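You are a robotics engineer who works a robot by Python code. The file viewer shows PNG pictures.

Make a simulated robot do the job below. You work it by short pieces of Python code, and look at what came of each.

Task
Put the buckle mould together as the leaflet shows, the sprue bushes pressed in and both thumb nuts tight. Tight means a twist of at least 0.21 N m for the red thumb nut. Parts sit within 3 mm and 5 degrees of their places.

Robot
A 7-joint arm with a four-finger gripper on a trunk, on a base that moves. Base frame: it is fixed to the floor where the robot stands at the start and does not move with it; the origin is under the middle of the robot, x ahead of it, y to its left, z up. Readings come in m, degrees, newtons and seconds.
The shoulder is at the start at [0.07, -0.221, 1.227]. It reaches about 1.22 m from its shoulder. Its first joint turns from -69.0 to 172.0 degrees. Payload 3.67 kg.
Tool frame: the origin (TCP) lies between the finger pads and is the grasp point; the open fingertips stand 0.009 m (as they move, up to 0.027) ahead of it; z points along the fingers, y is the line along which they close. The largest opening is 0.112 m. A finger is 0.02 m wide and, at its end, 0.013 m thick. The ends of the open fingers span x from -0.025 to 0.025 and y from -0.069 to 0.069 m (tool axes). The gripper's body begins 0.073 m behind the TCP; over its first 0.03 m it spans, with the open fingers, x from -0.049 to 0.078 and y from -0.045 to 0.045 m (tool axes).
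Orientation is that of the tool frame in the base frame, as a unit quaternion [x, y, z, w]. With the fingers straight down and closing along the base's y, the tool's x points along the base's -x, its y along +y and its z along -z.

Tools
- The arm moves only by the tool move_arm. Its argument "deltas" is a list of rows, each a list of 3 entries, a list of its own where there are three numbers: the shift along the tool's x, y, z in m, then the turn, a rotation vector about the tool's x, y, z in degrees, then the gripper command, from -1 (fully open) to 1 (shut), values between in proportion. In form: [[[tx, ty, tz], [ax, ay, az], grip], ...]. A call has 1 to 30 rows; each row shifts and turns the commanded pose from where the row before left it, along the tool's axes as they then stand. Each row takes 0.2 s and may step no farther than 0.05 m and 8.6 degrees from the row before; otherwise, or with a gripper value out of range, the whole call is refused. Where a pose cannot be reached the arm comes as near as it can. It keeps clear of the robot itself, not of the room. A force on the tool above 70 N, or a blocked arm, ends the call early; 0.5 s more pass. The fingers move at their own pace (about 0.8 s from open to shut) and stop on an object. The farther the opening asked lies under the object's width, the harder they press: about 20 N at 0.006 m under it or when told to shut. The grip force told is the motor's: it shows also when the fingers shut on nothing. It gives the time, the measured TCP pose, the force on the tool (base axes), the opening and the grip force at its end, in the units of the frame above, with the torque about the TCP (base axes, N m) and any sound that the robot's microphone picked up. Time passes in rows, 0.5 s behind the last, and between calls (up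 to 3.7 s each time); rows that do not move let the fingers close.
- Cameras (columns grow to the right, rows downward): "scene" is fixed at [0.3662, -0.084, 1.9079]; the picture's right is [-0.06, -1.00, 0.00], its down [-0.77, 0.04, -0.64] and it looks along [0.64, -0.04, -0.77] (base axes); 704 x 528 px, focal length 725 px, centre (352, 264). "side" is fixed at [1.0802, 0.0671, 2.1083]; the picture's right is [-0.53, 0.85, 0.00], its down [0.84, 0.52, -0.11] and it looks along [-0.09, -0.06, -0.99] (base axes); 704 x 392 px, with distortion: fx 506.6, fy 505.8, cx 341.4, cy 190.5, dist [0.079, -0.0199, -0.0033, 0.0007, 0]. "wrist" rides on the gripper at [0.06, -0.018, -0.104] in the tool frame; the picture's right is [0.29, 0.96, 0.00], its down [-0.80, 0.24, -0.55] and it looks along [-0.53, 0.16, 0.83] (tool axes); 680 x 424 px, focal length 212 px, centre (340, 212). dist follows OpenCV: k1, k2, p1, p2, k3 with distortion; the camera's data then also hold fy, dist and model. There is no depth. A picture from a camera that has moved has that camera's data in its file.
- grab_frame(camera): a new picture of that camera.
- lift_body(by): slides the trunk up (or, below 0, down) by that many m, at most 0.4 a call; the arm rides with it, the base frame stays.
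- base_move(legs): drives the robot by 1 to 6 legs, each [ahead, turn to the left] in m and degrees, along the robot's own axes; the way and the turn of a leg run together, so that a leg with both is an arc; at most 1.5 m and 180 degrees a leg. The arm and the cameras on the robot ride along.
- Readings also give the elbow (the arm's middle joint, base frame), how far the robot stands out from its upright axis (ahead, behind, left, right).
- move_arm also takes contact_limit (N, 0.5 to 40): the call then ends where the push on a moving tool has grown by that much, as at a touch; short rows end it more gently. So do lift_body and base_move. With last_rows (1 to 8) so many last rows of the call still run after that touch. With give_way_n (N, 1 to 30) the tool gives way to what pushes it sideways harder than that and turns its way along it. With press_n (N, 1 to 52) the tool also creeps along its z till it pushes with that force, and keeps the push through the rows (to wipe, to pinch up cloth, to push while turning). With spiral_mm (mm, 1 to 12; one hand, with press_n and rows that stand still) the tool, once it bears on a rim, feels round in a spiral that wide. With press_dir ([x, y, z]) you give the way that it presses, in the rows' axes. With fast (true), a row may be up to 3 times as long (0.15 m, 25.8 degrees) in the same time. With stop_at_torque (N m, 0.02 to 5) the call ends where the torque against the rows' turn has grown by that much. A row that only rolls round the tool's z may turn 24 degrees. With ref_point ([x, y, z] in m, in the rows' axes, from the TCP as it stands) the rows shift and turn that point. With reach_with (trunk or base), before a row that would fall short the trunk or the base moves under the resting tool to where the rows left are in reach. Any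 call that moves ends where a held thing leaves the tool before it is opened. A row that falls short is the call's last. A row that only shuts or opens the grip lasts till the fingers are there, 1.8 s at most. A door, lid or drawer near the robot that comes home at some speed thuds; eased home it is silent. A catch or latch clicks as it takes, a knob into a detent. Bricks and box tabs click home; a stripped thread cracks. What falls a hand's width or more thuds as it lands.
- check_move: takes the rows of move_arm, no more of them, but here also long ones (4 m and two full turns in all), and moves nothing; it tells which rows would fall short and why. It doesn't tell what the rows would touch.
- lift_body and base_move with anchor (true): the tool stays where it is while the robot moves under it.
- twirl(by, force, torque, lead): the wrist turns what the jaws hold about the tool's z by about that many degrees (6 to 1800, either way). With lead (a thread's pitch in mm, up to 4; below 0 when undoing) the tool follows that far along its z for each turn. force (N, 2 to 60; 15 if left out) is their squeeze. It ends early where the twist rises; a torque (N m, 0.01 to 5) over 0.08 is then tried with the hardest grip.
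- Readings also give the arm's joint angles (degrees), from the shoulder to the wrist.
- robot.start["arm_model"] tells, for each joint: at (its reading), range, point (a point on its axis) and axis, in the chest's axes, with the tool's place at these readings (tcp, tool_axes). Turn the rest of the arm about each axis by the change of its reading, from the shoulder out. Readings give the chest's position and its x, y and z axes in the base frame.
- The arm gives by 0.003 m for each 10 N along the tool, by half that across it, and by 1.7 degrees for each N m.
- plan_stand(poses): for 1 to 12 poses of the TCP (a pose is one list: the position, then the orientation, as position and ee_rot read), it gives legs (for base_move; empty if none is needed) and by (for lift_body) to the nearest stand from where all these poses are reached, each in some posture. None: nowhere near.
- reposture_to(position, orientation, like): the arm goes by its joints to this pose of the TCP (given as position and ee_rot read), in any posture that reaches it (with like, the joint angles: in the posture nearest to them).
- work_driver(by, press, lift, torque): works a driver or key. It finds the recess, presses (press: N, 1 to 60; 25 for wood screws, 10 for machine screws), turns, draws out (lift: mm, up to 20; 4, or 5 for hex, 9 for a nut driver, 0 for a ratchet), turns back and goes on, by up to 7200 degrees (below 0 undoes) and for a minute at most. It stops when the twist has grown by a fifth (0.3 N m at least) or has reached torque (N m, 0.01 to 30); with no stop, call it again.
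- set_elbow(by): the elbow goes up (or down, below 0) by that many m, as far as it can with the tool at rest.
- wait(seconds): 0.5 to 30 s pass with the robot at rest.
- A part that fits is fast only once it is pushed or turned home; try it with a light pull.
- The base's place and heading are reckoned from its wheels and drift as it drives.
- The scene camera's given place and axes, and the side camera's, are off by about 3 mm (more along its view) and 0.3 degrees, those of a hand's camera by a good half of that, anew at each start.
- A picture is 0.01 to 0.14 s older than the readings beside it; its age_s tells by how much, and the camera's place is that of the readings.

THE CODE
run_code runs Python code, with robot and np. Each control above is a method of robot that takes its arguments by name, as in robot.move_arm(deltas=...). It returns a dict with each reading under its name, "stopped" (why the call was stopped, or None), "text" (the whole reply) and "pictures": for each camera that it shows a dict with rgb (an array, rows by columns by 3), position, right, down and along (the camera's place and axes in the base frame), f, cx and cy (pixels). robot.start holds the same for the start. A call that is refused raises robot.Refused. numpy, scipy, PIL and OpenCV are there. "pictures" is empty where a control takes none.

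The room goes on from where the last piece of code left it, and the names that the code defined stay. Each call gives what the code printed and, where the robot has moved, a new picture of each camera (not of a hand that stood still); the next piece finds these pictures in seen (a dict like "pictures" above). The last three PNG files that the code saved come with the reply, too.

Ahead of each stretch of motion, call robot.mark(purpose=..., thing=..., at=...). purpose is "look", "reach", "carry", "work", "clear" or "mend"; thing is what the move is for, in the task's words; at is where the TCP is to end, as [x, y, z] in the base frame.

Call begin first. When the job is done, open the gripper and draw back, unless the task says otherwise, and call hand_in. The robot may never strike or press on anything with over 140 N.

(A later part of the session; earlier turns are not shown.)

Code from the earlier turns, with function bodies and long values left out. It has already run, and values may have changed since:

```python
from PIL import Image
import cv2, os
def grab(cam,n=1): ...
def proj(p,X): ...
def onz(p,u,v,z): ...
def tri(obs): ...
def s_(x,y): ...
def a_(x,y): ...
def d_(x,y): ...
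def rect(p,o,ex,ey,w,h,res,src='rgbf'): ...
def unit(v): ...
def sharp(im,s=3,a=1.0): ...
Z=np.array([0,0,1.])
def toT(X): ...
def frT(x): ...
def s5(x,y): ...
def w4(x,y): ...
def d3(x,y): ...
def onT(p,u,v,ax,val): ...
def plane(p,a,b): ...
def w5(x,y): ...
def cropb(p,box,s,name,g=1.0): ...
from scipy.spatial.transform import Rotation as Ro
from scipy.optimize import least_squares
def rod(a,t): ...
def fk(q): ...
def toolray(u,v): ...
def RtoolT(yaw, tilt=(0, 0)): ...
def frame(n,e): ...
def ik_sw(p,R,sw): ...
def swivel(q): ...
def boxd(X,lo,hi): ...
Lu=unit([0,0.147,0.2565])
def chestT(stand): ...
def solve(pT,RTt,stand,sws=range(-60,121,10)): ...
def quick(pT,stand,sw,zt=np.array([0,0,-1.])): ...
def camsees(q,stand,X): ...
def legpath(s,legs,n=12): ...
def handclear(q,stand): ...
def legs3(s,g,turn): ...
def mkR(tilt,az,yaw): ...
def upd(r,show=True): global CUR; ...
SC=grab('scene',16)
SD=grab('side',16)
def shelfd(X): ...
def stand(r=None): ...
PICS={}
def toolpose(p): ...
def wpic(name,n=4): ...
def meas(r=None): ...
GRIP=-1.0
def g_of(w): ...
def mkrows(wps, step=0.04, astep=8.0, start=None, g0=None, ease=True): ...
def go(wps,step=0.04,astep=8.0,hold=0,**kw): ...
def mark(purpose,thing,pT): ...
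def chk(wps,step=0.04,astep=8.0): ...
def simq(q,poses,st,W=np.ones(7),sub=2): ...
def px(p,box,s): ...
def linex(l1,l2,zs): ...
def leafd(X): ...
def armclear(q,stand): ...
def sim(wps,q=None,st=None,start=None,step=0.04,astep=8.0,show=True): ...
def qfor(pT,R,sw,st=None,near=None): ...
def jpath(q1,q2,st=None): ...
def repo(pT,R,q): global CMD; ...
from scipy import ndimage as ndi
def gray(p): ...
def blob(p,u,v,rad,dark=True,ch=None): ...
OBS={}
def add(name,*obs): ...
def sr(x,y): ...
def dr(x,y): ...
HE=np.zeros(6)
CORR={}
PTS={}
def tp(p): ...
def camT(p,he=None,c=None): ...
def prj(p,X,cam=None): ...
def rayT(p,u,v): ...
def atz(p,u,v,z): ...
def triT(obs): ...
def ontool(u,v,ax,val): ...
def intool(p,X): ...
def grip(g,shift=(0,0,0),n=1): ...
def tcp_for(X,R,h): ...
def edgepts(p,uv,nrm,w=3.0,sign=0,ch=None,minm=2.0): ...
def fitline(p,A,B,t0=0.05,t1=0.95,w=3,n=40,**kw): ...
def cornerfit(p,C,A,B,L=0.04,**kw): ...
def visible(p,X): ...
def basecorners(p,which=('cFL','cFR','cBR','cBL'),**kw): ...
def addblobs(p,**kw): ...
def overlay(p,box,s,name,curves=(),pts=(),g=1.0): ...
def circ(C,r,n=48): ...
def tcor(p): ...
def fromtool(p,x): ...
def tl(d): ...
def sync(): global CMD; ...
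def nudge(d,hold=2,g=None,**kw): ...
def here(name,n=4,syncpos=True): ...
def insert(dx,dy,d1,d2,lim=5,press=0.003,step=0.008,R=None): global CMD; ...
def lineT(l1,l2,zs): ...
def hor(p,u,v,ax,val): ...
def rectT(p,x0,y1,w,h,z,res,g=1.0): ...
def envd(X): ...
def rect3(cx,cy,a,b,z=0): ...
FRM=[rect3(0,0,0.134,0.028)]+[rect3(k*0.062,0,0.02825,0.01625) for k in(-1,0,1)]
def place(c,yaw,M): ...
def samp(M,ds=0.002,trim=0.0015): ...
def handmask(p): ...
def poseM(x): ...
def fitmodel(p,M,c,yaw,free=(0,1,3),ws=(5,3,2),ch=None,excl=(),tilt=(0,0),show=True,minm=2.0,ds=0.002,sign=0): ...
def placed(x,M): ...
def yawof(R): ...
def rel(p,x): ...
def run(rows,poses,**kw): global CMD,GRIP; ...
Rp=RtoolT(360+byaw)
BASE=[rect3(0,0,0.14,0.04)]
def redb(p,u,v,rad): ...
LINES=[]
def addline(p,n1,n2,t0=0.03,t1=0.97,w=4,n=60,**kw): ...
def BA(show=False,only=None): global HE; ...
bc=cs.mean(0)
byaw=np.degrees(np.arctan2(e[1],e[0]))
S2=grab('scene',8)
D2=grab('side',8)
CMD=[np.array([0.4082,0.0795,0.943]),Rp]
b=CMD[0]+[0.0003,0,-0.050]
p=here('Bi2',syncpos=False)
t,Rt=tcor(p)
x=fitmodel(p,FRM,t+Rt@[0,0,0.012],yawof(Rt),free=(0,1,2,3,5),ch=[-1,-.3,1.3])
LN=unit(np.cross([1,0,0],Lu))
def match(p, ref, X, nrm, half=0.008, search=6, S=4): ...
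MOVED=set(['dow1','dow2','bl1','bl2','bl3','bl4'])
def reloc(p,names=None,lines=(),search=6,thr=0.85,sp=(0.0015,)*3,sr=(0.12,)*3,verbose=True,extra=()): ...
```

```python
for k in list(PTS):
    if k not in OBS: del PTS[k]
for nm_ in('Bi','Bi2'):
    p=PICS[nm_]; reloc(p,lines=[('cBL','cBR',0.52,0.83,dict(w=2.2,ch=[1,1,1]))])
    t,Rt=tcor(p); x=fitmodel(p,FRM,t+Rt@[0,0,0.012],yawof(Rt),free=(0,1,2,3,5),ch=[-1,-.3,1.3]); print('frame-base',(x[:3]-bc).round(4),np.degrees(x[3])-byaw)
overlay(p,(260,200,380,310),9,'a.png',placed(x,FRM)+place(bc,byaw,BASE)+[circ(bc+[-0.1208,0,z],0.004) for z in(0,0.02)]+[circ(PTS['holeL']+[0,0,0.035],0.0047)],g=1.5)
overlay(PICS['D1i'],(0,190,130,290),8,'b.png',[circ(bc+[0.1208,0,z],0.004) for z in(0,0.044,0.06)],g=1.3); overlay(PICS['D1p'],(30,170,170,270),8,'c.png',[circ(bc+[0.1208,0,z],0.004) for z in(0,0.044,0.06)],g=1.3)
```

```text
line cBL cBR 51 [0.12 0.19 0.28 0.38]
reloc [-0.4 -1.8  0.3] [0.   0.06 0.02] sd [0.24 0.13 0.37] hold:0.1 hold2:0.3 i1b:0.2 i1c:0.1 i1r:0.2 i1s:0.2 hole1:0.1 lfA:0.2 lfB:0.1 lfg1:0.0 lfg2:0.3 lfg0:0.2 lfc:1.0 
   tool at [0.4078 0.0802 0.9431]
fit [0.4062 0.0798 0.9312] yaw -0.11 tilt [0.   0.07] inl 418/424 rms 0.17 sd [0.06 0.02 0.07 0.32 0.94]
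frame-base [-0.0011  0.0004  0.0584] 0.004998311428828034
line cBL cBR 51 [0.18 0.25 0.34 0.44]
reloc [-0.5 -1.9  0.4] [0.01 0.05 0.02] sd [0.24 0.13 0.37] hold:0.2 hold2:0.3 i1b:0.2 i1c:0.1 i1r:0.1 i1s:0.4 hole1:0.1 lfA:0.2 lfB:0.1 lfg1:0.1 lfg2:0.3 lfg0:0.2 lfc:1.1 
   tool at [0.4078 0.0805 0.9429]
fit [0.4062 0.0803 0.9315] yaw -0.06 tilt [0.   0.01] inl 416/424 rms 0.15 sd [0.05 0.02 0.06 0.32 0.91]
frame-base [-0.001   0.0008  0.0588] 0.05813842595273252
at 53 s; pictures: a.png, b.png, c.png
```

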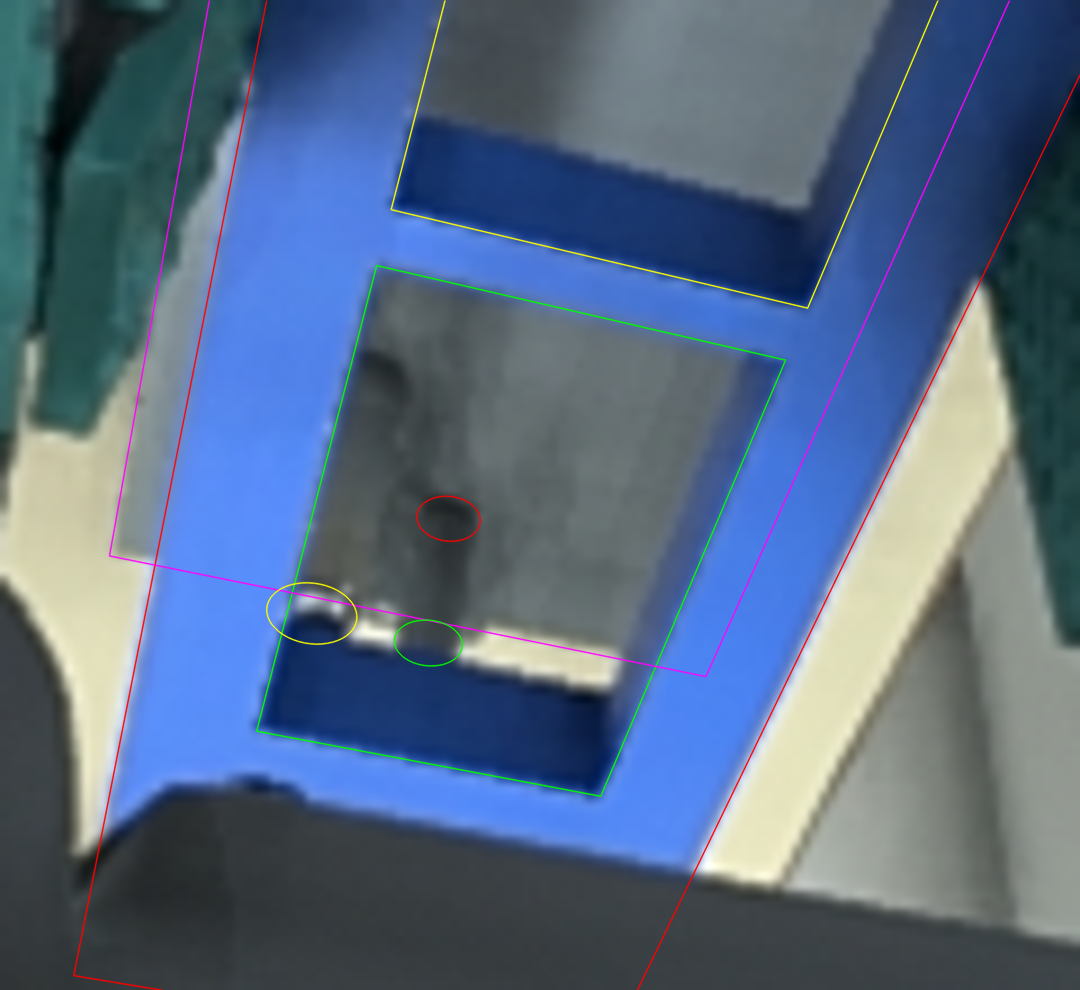

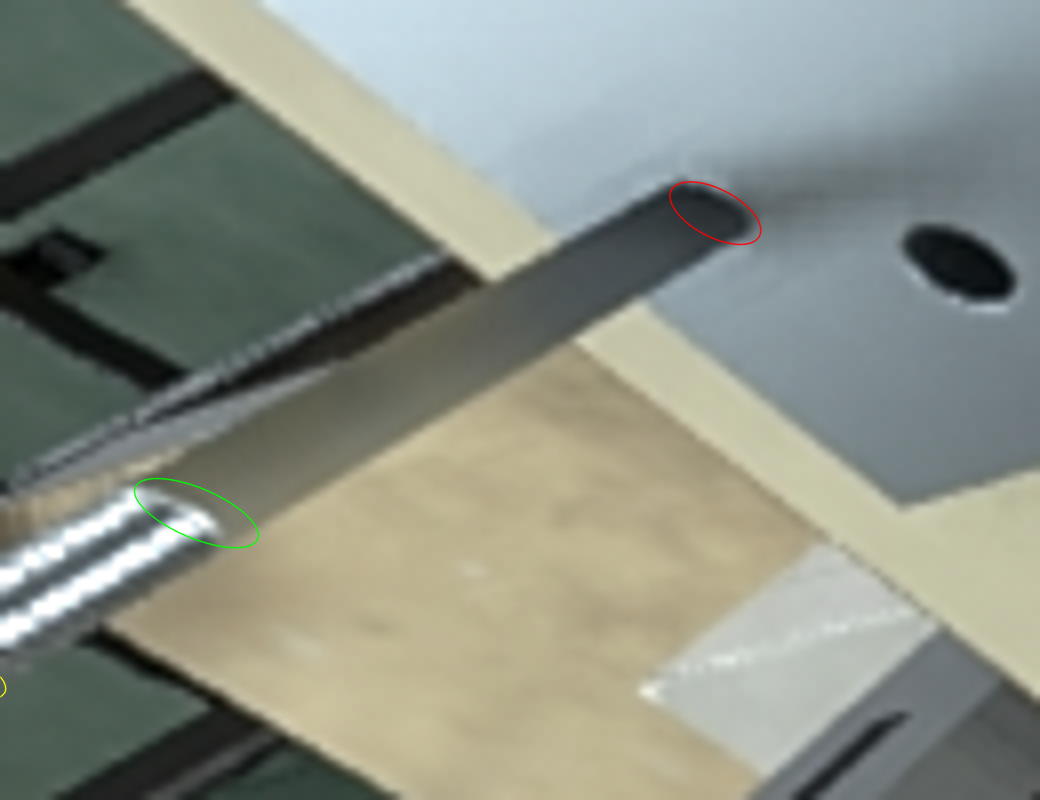

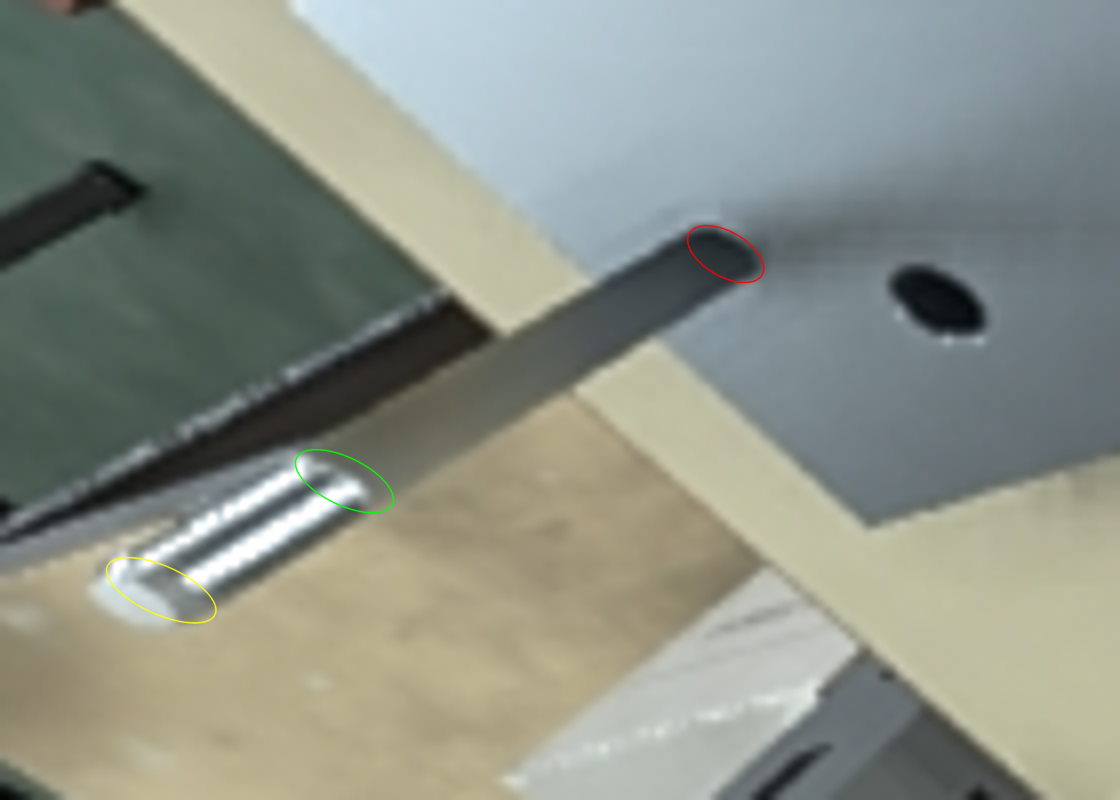

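```python
CMD=[tcor(PICS['Bi2'])[0].copy(),Rp]; a=CMD[0]+[0.0011,-0.0008,0.0]; b=a+[0,0,-0.049]
rows,poses=mkrows([(a,)]); r2,p2=mkrows([(b,)],step=0.005,start=(a,Rp))
rows=rows+[[[0,0,0],[0,0,0],GRIP]]+r2; poses+=p2
mark('carry','blue frame',b+[0,0,0.005]); r=run(rows,poses,contact_limit=10); p=here('Bi3',syncpos=False)
reloc(p,lines=[('cBL','cBR',0.52,0.78,dict(w=2.2,ch=[1,1,1]))])
t,Rt=tcor(p); x=fitmodel(p,FRM,t+Rt@[0,0,0.012],yawof(Rt),free=(0,1,2,3,5),ch=[-1,-.3,1.3]); h,Rr=rel(p,x); print('frame-base',(x[:3]-bc).round(4),np.degrees(x[3])-byaw)
```

```text
t 55.6 stop None pos [ 0.9397 -0.1307  0.8967] F [0.5, -2.2, 3.2] T [-0.27, -0.02, -0.01] w 0.0561 19.7 q [135.7, 12.7, -2.2, 118.3, -25.9, -17.8, -32.7] sw 8
   T [0.4069 0.0812 0.8967] err mm [-2.   1.4  2.8] deg [0.25 0.05 0.18] FT [0.7 2.1 3.2] TT [ 0.24 -0.12 -0.01] chestz 1.2269 []
   pic pose [0.4086 0.0813 0.8966] minus cmd [-0.3  1.5  2.8]
line cBL cBR 46 [0.23 0.2  0.17 0.14]
reloc [-0.6 -1.4 -0.3] [ 0.03 -0.03  0.14] sd [0.22 0.08 0.33] hold:0.3 hold2:1.5 i1b:0.5 i1c:0.2 i1r:0.4 i1s:0.2 hole1:0.3 lfg1:0.0 lfg2:1.5 
   tool at [0.408  0.0799 0.8964]
fit [0.4064 0.0797 0.885 ] yaw -0.08 tilt [ 0.   -0.02] inl 425/425 rms 0.13 sd [0.04 0.02 0.06 0.32 0.87]
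   in tool [-0.0016  0.0002  0.0113] x-axis [1.     0.0053 0.0016] z-axis [ 0.0016 -0.006  -1.    ] tool yaw 0.22 tool z [ 0.002  0.006 -1.   ]
frame-base [-0.0009  0.0003  0.0123] 0.036172857292431665
at 56 s; pictures: scene, wrist, side
```

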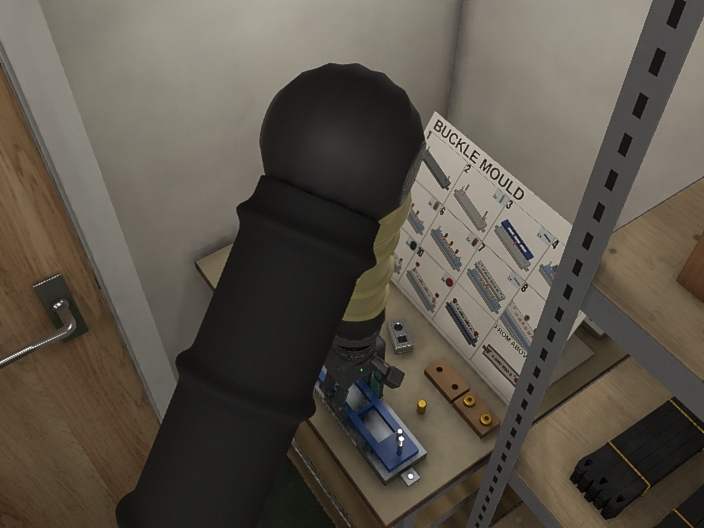

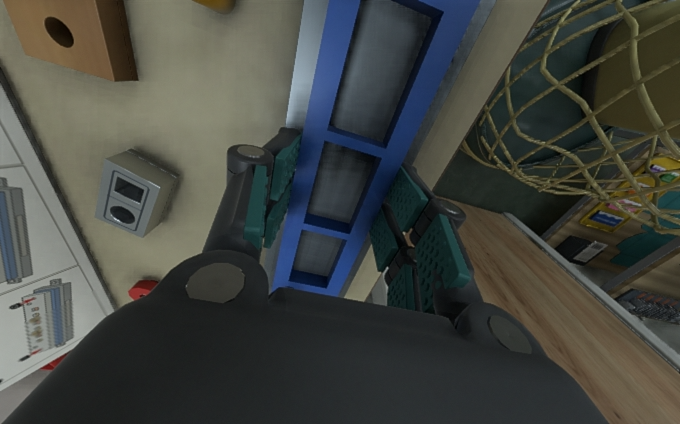

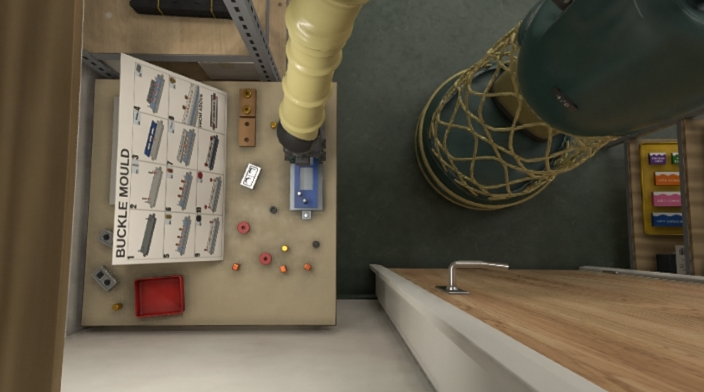

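```python
CMD=[tcor(p)[0]-[0,0,0.002],Rp]
mark('clear','blue frame',tl([0,0,-0.05])); r=grip(g_of(0.068),(0,0,-0.002),n=0)
ic=(PTS['i1r']+PTS['i1s'])/2; iy=np.degrees(np.arctan2(*(PTS['i1d']-PTS['i1c'])[[1,0]])); print(ic,iy)
hv=ic+[0,0,0.019+0.035]
wps=[(tl([0,0,-0.035]),),(tl([0,0,-0.06])+[-0.01,0.03,0],RtoolT(355)),(hv+[0.005,-0.02,0.02],RtoolT(iy),g_of(0.05)),(hv,)]
sim(wps); mark('reach','insert',hv); r=go(wps,step=0.035); p=here('I1h',syncpos=False)
INS=[rect3(0,0,0.028,0.016),circ([-0.013,0,0],0.0075),rect3(0.013,0,0.0072,0.0072)]
overlay(p,(280,90,420,230),7,'a.png',place(ic,iy,INS))
cropb(PICS['D2p'],(40,160,200,290),8,'b.png')
```

```text
t 57.1 stop None pos [ 0.9375 -0.1299  0.896 ] F [1.0, 0.2, -0.5] T [-0.01, 0.0, 0.01] w 0.0683 0.0 q [135.7, 12.6, -2.2, 118.5, -25.8, -17.7, -32.7] sw 8
   T [0.4084 0.0793 0.896 ] err mm [ 0.4 -0.6 -0.4] deg [0.25 0.05 0.18] FT [-1.   0.4 -0.5] TT [ 0.01 -0.01  0.01] chestz 1.2268 []
[0.3512 0.2164 0.8741] -21.75694132752947
sim n=7 arm 98 rack hand 16 leaf lim 25 sw 9 [131.  15.  -2.  97. -16. -34. -24.]
t 59.0 stop None pos [ 1.0579 -0.2153  0.927 ] F [0.3, 0.5, 0.4] T [-0.05, 0.01, 0.0] w 0.0501 0.0 q [131.0, 14.9, -1.5, 97.4, -15.5, -33.4, -24.4] sw 9
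   T [0.3507 0.2152 0.927 ] err mm [-0.5 -1.2 -1.1] deg [-0.05  0.15 -0.16] FT [-0.5 -0.3  0.4] TT [ 0.04 -0.03  0.  ] chestz 1.2268 []
   pic pose [0.3509 0.2146 0.9277] minus cmd [-0.3 -1.8 -0.5]
at 59 s; pictures: scene, wrist, side, a.png, b.png
```

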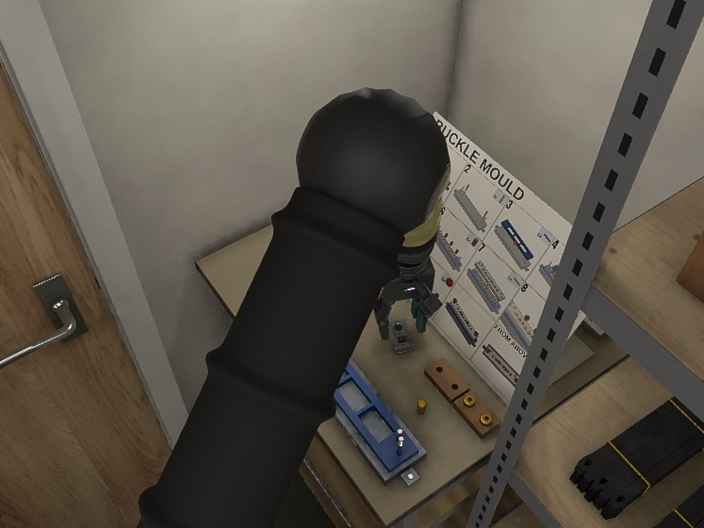

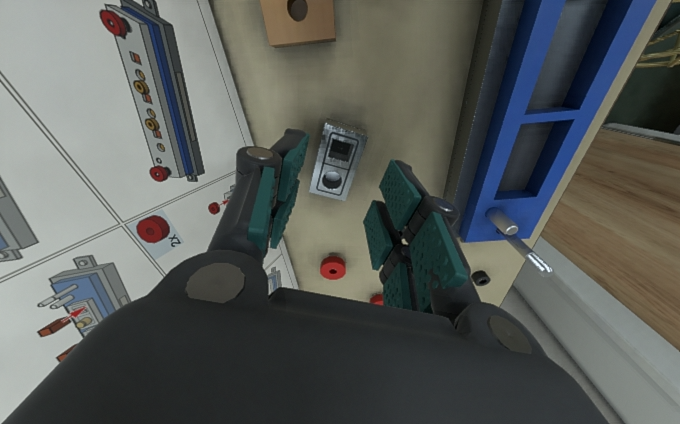

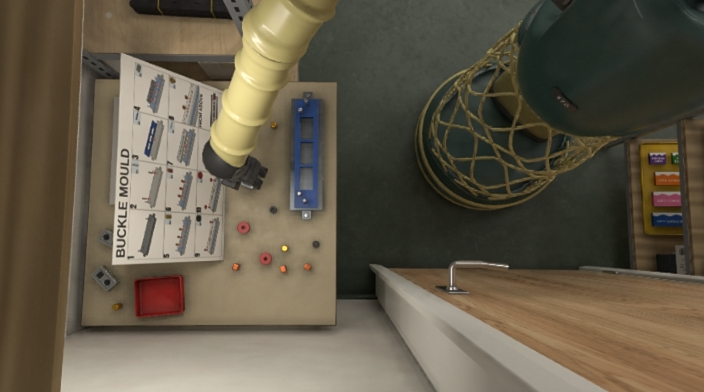

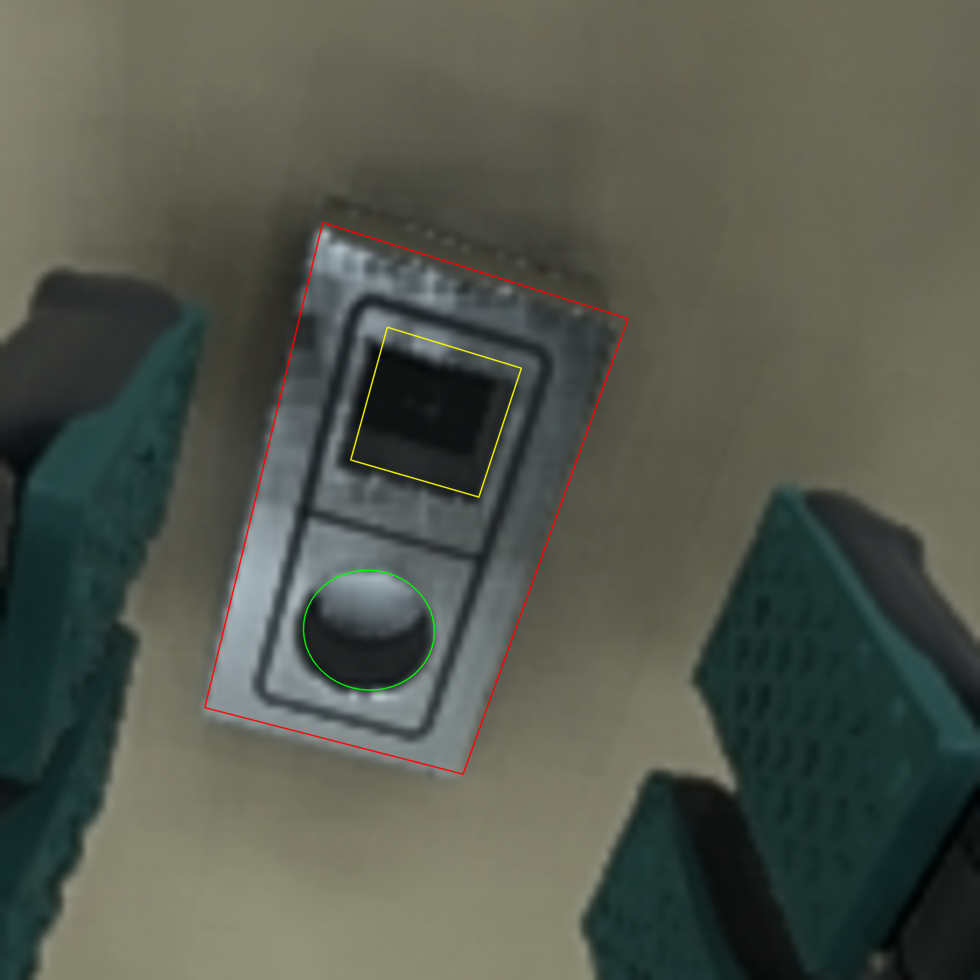

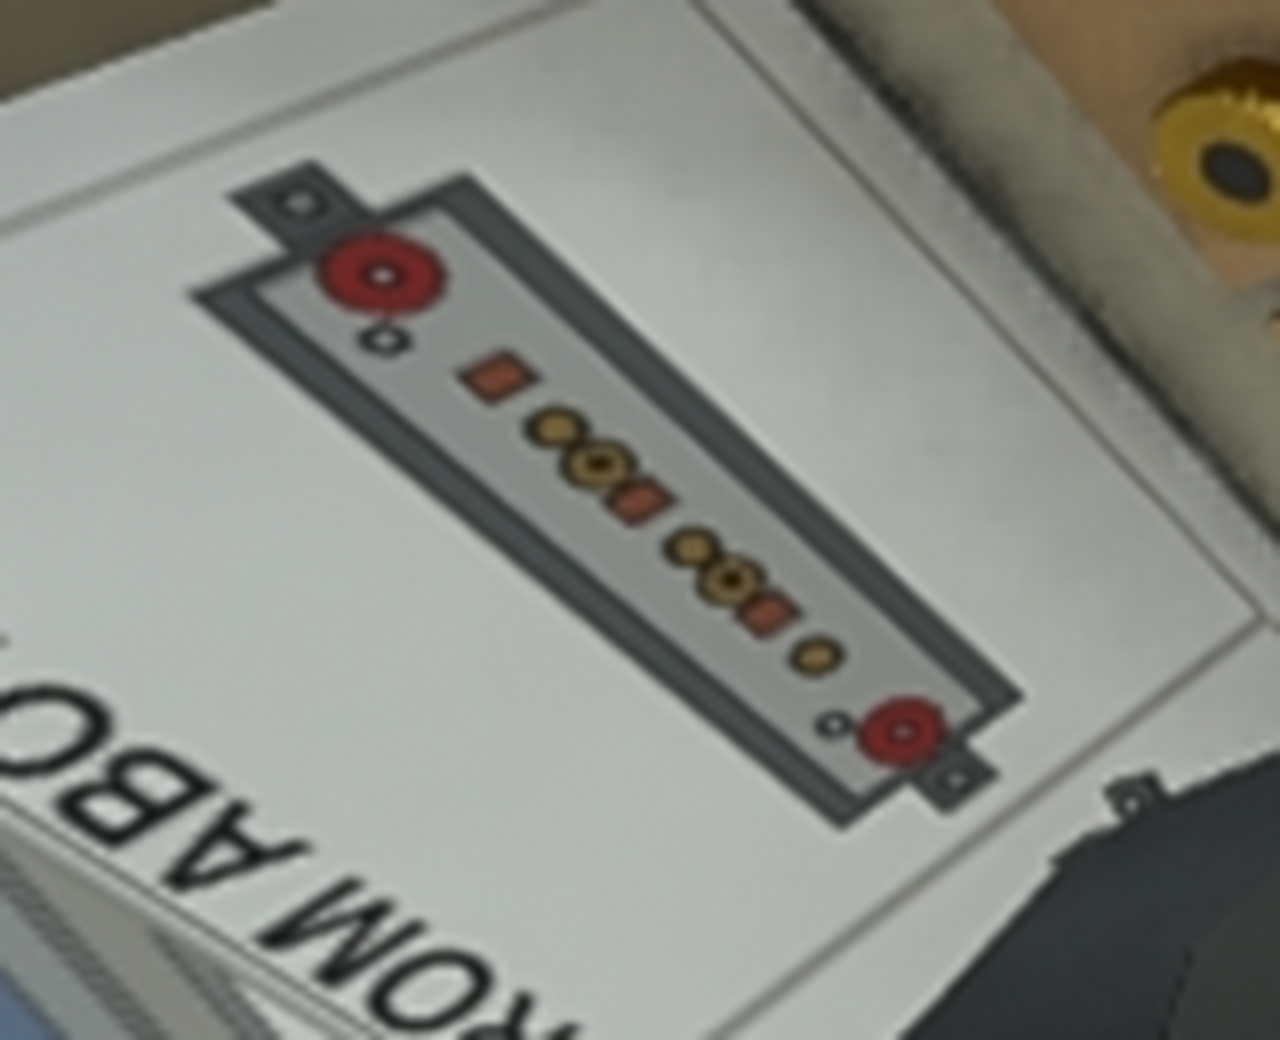

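```python
reloc(p,lines=[('cBL','cBR',0.1,0.6,dict(w=2.2,ch=[1,1,1]))])
def rectO(p,c,yaw,a,b,res,g=1.0):
    xs=np.arange(-a,a,res)+res/2; ys=-(np.arange(-b,b,res)+res/2); X=np.stack(np.broadcast_arrays(xs[None,:],ys[:,None],0),-1).reshape(-1,3)@Ro.from_euler('z',yaw,degrees=True).as_matrix().T+c
    uv=prj(p,X).reshape(len(ys),len(xs),2).astype(np.float32); return np.clip(cv2.remap(p['rgbf'].astype(np.float32),uv[...,0],uv[...,1],cv2.INTER_CUBIC)*g,0,255).astype(np.uint8)
ims=[rectO(PICS[k],ic,iy,0.035,0.02,0.0001,1.3) for k in ('I1h','D1g','Bi3','D2g')]
Image.fromarray(np.vstack([np.hstack(ims[:2]),np.hstack(ims[2:])])).save('a.png')
x=fitmodel(p,FRM,np.array([0.4064,0.0797,0.886]),-0.1,free=(0,1,2,3),ch=[-1,-.3,1.3]); overlay(p,(430,0,680,290),4,'b.png',placed(x,FRM)+place(bc,byaw,BASE))
```

```text
line cBL cBR 52 [-0.35 -0.12  0.17  0.57]
reloc [ 0.5 -0.8 -0.1] [0.05 0.01 0.04] sd [0.14 0.17 0.11] nut2:0.4 sp2:0.1 i1b:0.3 i1s:0.7 lf10:0.5 lfn:0.3 lfn2:1.0 lfA:1.2 
   tool at [0.3514 0.2138 0.9276]
fit [0.4069 0.079  0.8857] yaw -0.15 tilt [0. 0.] inl 321/328 rms 0.12 sd [0.06 0.09 0.1  0.49]
at 59 s; pictures: a.png, b.png
```

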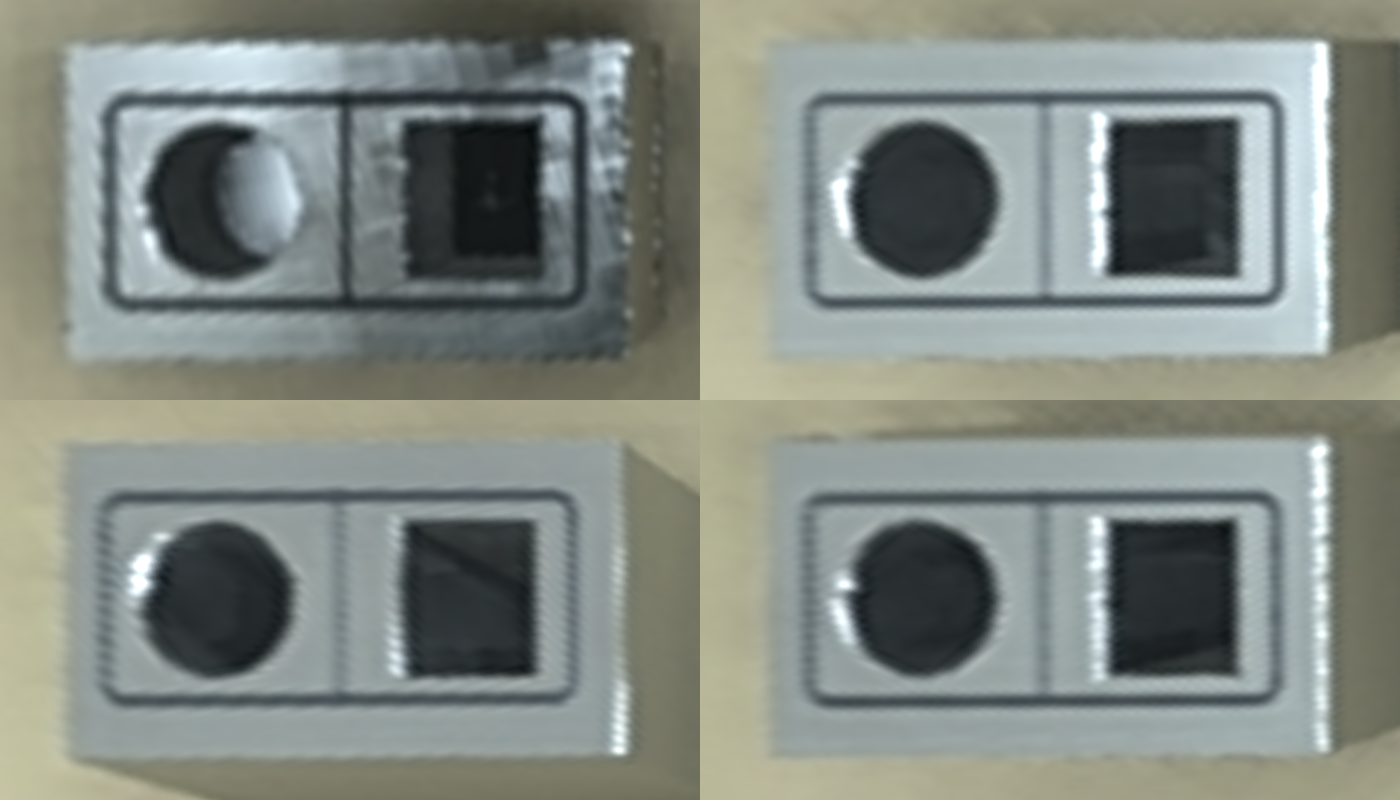

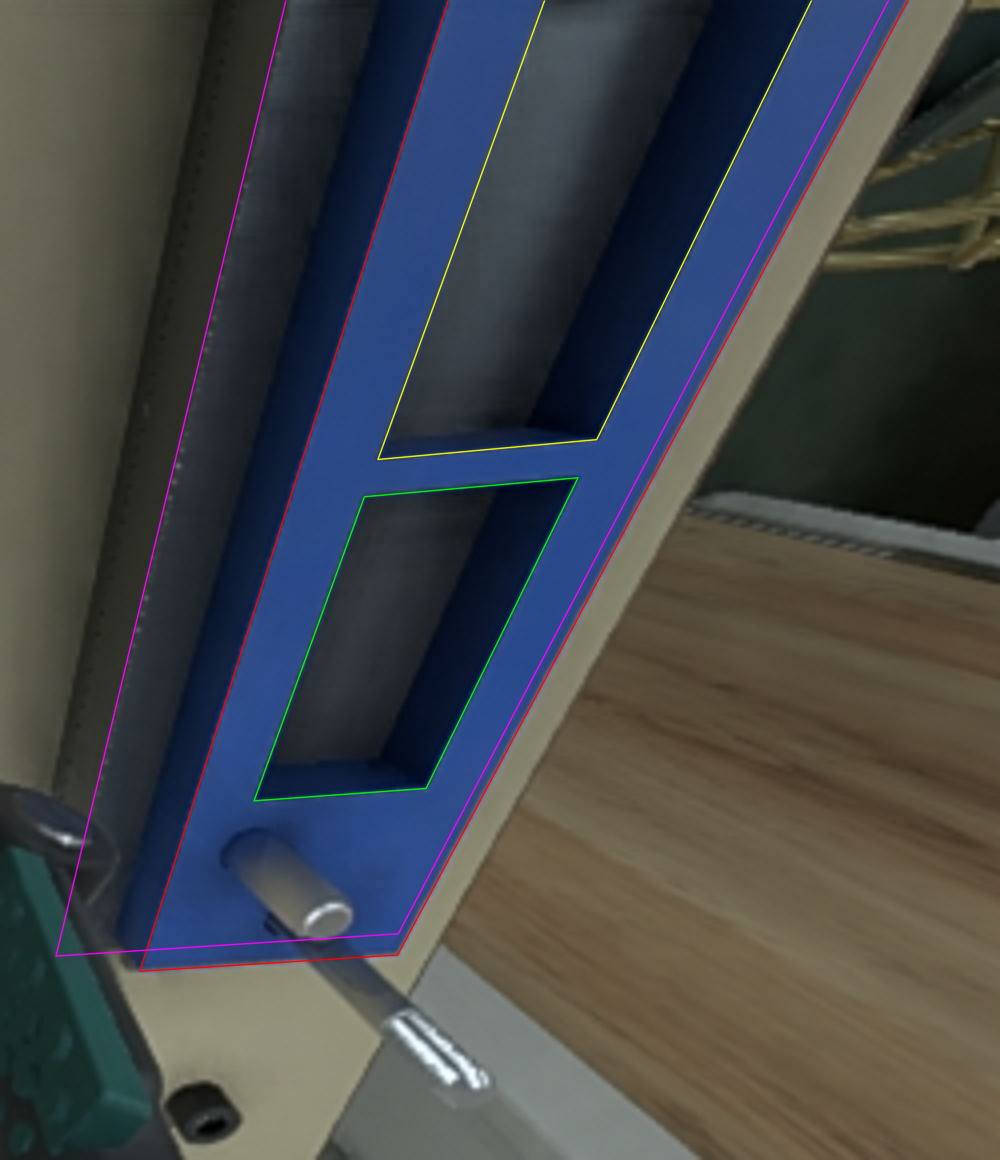

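```python
_edgepts=edgepts
def edgepts(p,uv,nrm,w=3.0,sign=0,ch=None,minm=2.0):
    if not isinstance(ch,str): return _edgepts(p,uv,nrm,w,sign,ch,minm)
    im=gray(p); ts=np.arange(-w-1.5,w+1.51,0.125); out=[];idx=[]
    for i,(c,n) in enumerate(zip(uv,nrm)):
        t=np.array([-n[1],n[0]]); P=c+ts[:,None,None]*n+np.array([-1.5,-1,-.5,0,.5,1,1.5])[None,:,None]*t
        pr=np.log(5+ndi.map_coordinates(im,[P[...,1],P[...,0]],order=1,mode='nearest').mean(1)); pr=ndi.gaussian_filter1d(pr,2)
        m=np.minimum(pr[:-24],pr[24:])-pr[12:-12]; k=np.argmax(m)
        if m[k]>0.04 and 1<k<len(m)-2:
            k+=12; s=slice(k-6,k+7); ww=np.maximum(min(pr[k-6],pr[k+6])-pr[s],0)
            if ww.sum()>0: out.append(c+n*(ts[s]@ww)/ww.sum()); idx.append(i)
    return np.array(out).reshape(-1,2),np.array(idx,int)
gx,gy=0.0235,0.0101
GRV=[np.array([[-gx+.002,s*gy,0],[gx-.002,s*gy,0]]) for s in(-1,1)]+[np.array([[s*gx,-gy+.001,0],[s*gx,gy-.001,0]]) for s in(-1,0,1)]
INS=[rect3(0,0,0.028,0.01575),circ([-0.0125,0,0],0.0078),rect3(0.0127,0,0.0067,0.00775)]
def fitins(p,c,yaw,free=(0,1,3),ws=(3,2,1.5),**kw): return fitmodel(p,GRV,c,yaw,free=free,ws=ws,ch='v',ds=0.001,**kw)
for k in ('D1g','Bi3','D2g','D1h'): fitins(PICS[k],ic,iy)
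xI=fitins(p,ic,iy,free=(0,1,2,3)); xI=fitins(p,ic,iy); h,Rr=rel(p,xI)
CMD[0]=tcor(p)[0].copy(); dy=np.degrees(xI[3])+360-yawof(tcor(p)[1]); print('dyaw',dy)
def turned(dy): return Ro.from_euler('z',dy,degrees=True).as_matrix()@CMD[1]
tgt=xI[:3]+[0,0,0.0175]; mark('reach','insert',tgt)
r=go([(tgt+[0,0,0.015],turned(dy),g_of(0.046)),(tgt,)],step=0.02); p=here('I1g',syncpos=False)
xI=fitins(p,xI[:3],np.degrees(xI[3]),free=(0,1,2,3),ws=(4,3,2,1.5)); h,Rr=rel(p,xI); overlay(p,(280,100,420,240),6,'a.png',placed(xI,INS+GRV))
```

```text
fit [0.3507 0.2166 0.8741] yaw -21.45 tilt [0. 0.] inl 130/130 rms 0.13 sd [0.06 0.04 3.14]
fit [0.3502 0.2169 0.8741] yaw -21.42 tilt [0. 0.] inl 130/130 rms 0.12 sd [0.07 0.04 2.62]
fit [0.3505 0.2167 0.8741] yaw -21.48 tilt [0. 0.] inl 130/130 rms 0.11 sd [0.07 0.04 2.78]
fit [0.3507 0.2165 0.8741] yaw -21.48 tilt [0. 0.] inl 130/130 rms 0.11 sd [0.07 0.05 4.25]
fit [0.3511 0.2163 0.875 ] yaw -21.44 tilt [0. 0.] inl 130/130 rms 0.14 sd [0.16 0.05 0.4  3.92]
fit [0.3507 0.2164 0.8741] yaw -21.43 tilt [0. 0.] inl 130/130 rms 0.17 sd [0.05 0.06 5.5 ]
   in tool [-0.0016 -0.0021  0.0534] x-axis [ 1.     -0.0056  0.    ] z-axis [ 0.     -0.0005 -1.    ] tool yaw 338.25 tool z [ 0.0002  0.0004 -1.    ]
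dyaw 0.32315616749497167
t 59.9 stop None pos [ 1.0607 -0.2181  0.89  ] F [-1.0, 0.1, 0.4] T [0.0, -0.03, 0.04] w 0.0455 0.0 q [127.5, 15.2, -1.1, 96.0, -15.8, -31.4, -24.8] sw 8
   T [0.3498 0.2191 0.89  ] err mm [-0.9  2.7 -1.6] deg [-0.15 -0.05  0.09] FT [ 0.8 -0.6  0.4] TT [0.02 0.03 0.04] chestz 1.2268 []
   pic pose [0.3491 0.2192 0.8903] minus cmd [-1.6  2.8 -1.4]
fit [0.3494 0.2178 0.8745] yaw -21.49 tilt [0. 0.] inl 130/130 rms 0.17 sd [0.18 0.05 0.36 3.42]
   in tool [0.0008 0.0011 0.0158] x-axis [ 1.      0.0032 -0.0001] z-axis [-0.0001  0.0037 -1.    ] tool yaw 338.69 tool z [-0.0014 -0.0034 -1.    ]
at 60 s; pictures: scene, wrist, side, a.png
```

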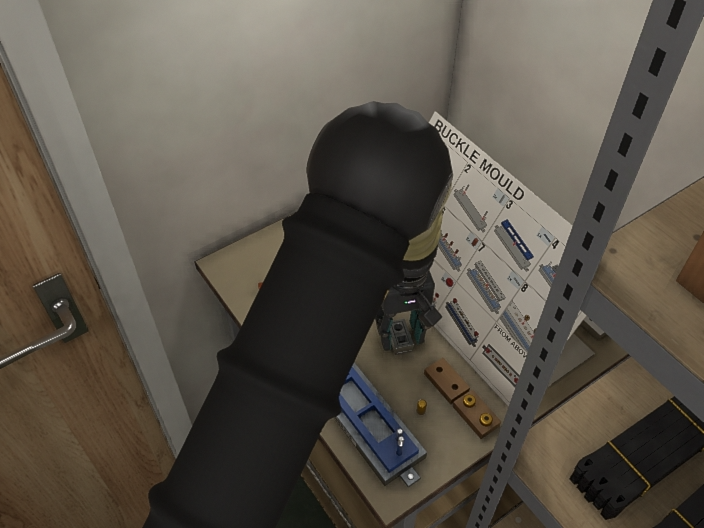

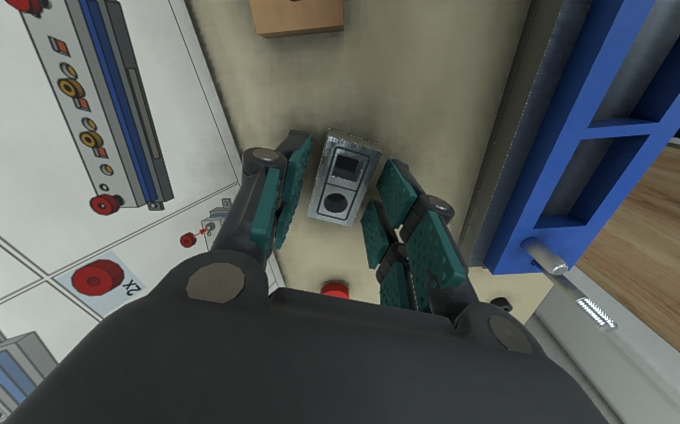

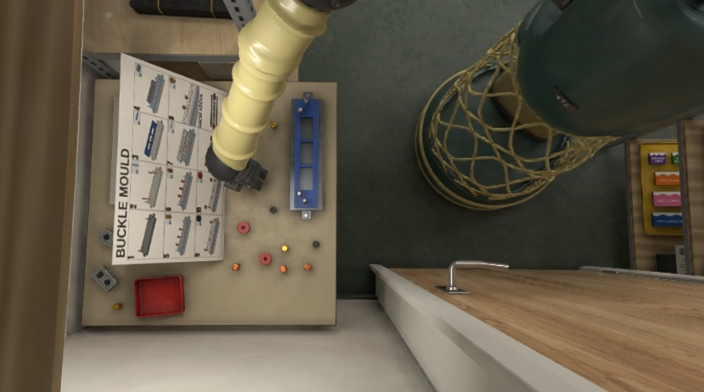

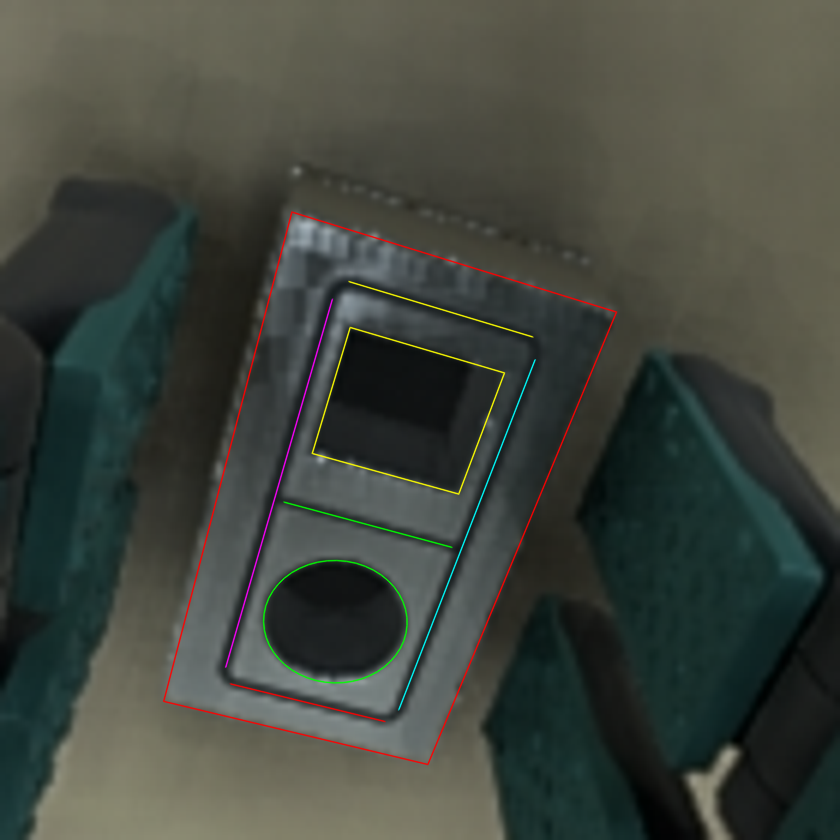

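```python
CMD[0]=np.array([0.3507,0.2165,0.8741])+CMD[1]@-h
r=grip(1,(0.0008,0.0010,-0.0015),n=0)
FC0=np.array([0.4067,0.0793,0.8858]); FY=-0.12
def pocket(k): return FC0+k*0.062*np.array([np.cos(np.radians(FY)),np.sin(np.radians(FY)),0])
Rp=RtoolT(360+FY+0.2); hv=pocket(1)+[0,0,0.0393+0.006]
wps=[(tl([0,0,-0.03]),),(tl([0,0,-0.055])+[0.025,-0.035,0],RtoolT(345)),(hv+[-0.015,0.012,0.02],Rp),(hv,)]
sim(wps); mark('carry','insert',hv); r=go(wps,step=0.035); p=here('I1p',syncpos=False)
def fitframe(p,free=(0,1,2,3),ws=(6,4,2,1.5),c=None,yaw=None,M=None,**kw): return fitmodel(p,M or FRM,FC0 if c is None else c,FY if yaw is None else yaw,free=free,ws=ws,ch=[-1,-.3,1.3],**kw)
t,Rt=tcor(p); xI=fitins(p,t+Rt@[0,0,0.0173],yawof(Rt),free=(0,1,2,3)); rel(p,xI)
xP=fitframe(p); overlay(p,(220,0,480,320),4,'a.png',placed(xP,FRM)+placed(xI,INS))
```

```text
t 61.2 stop None pos [ 1.0599 -0.2178  0.8942] F [-0.4, 0.5, 0.2] T [-0.02, 0.02, -0.02] w 0.0321 20.1 q [127.8, 15.2, -1.2, 96.4, -15.8, -31.4, -24.8] sw 8
   T [0.3503 0.2184 0.8942] err mm [-0.4  1.8  2.8] deg [-0.1   0.05  0.09] FT [ 0.1 -0.6  0.2] TT [ 0.01 -0.03 -0.02] chestz 1.2268 []
sim n=7 arm 96 rack hand 7 leaf lim 21 sw 9 [142.  16.  -7. 123. -28. -19. -36.]
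t 63.3 stop None pos [ 0.8857 -0.1622  0.9335] F [0.5, 0.1, -2.3] T [0.01, -0.01, -0.01] w 0.0321 19.4 q [142.4, 16.5, -6.9, 123.5, -27.6, -18.9, -36.3] sw 9
   T [0.4694 0.0796 0.9335] err mm [0.7 0.4 2.4] deg [-0.06 -0.22 -0.06] FT [-0.5  0.2 -2.3] TT [-0.    0.01 -0.01] chestz 1.2268 []
   pic pose [0.4699 0.0802 0.9338] minus cmd [1.2 1.  2.7]
fit [0.4692 0.0798 0.9166] yaw -0.08 tilt [0. 0.] inl 130/130 rms 0.17 sd [0.19 0.07 0.37 3.51]
   in tool [-0.0007  0.0004  0.0173] x-axis [1.     0.0046 0.0031] z-axis [ 0.0031  0.0003 -1.    ] tool yaw 0.18 tool z [ 0.0031 -0.0003 -1.    ]
fit [0.4071 0.081  0.8856] yaw -0.24 tilt [0. 0.] inl 347/395 rms 0.22 sd [0.03 0.04 0.1  0.39]
at 63 s; pictures: scene, wrist, side, a.png
```

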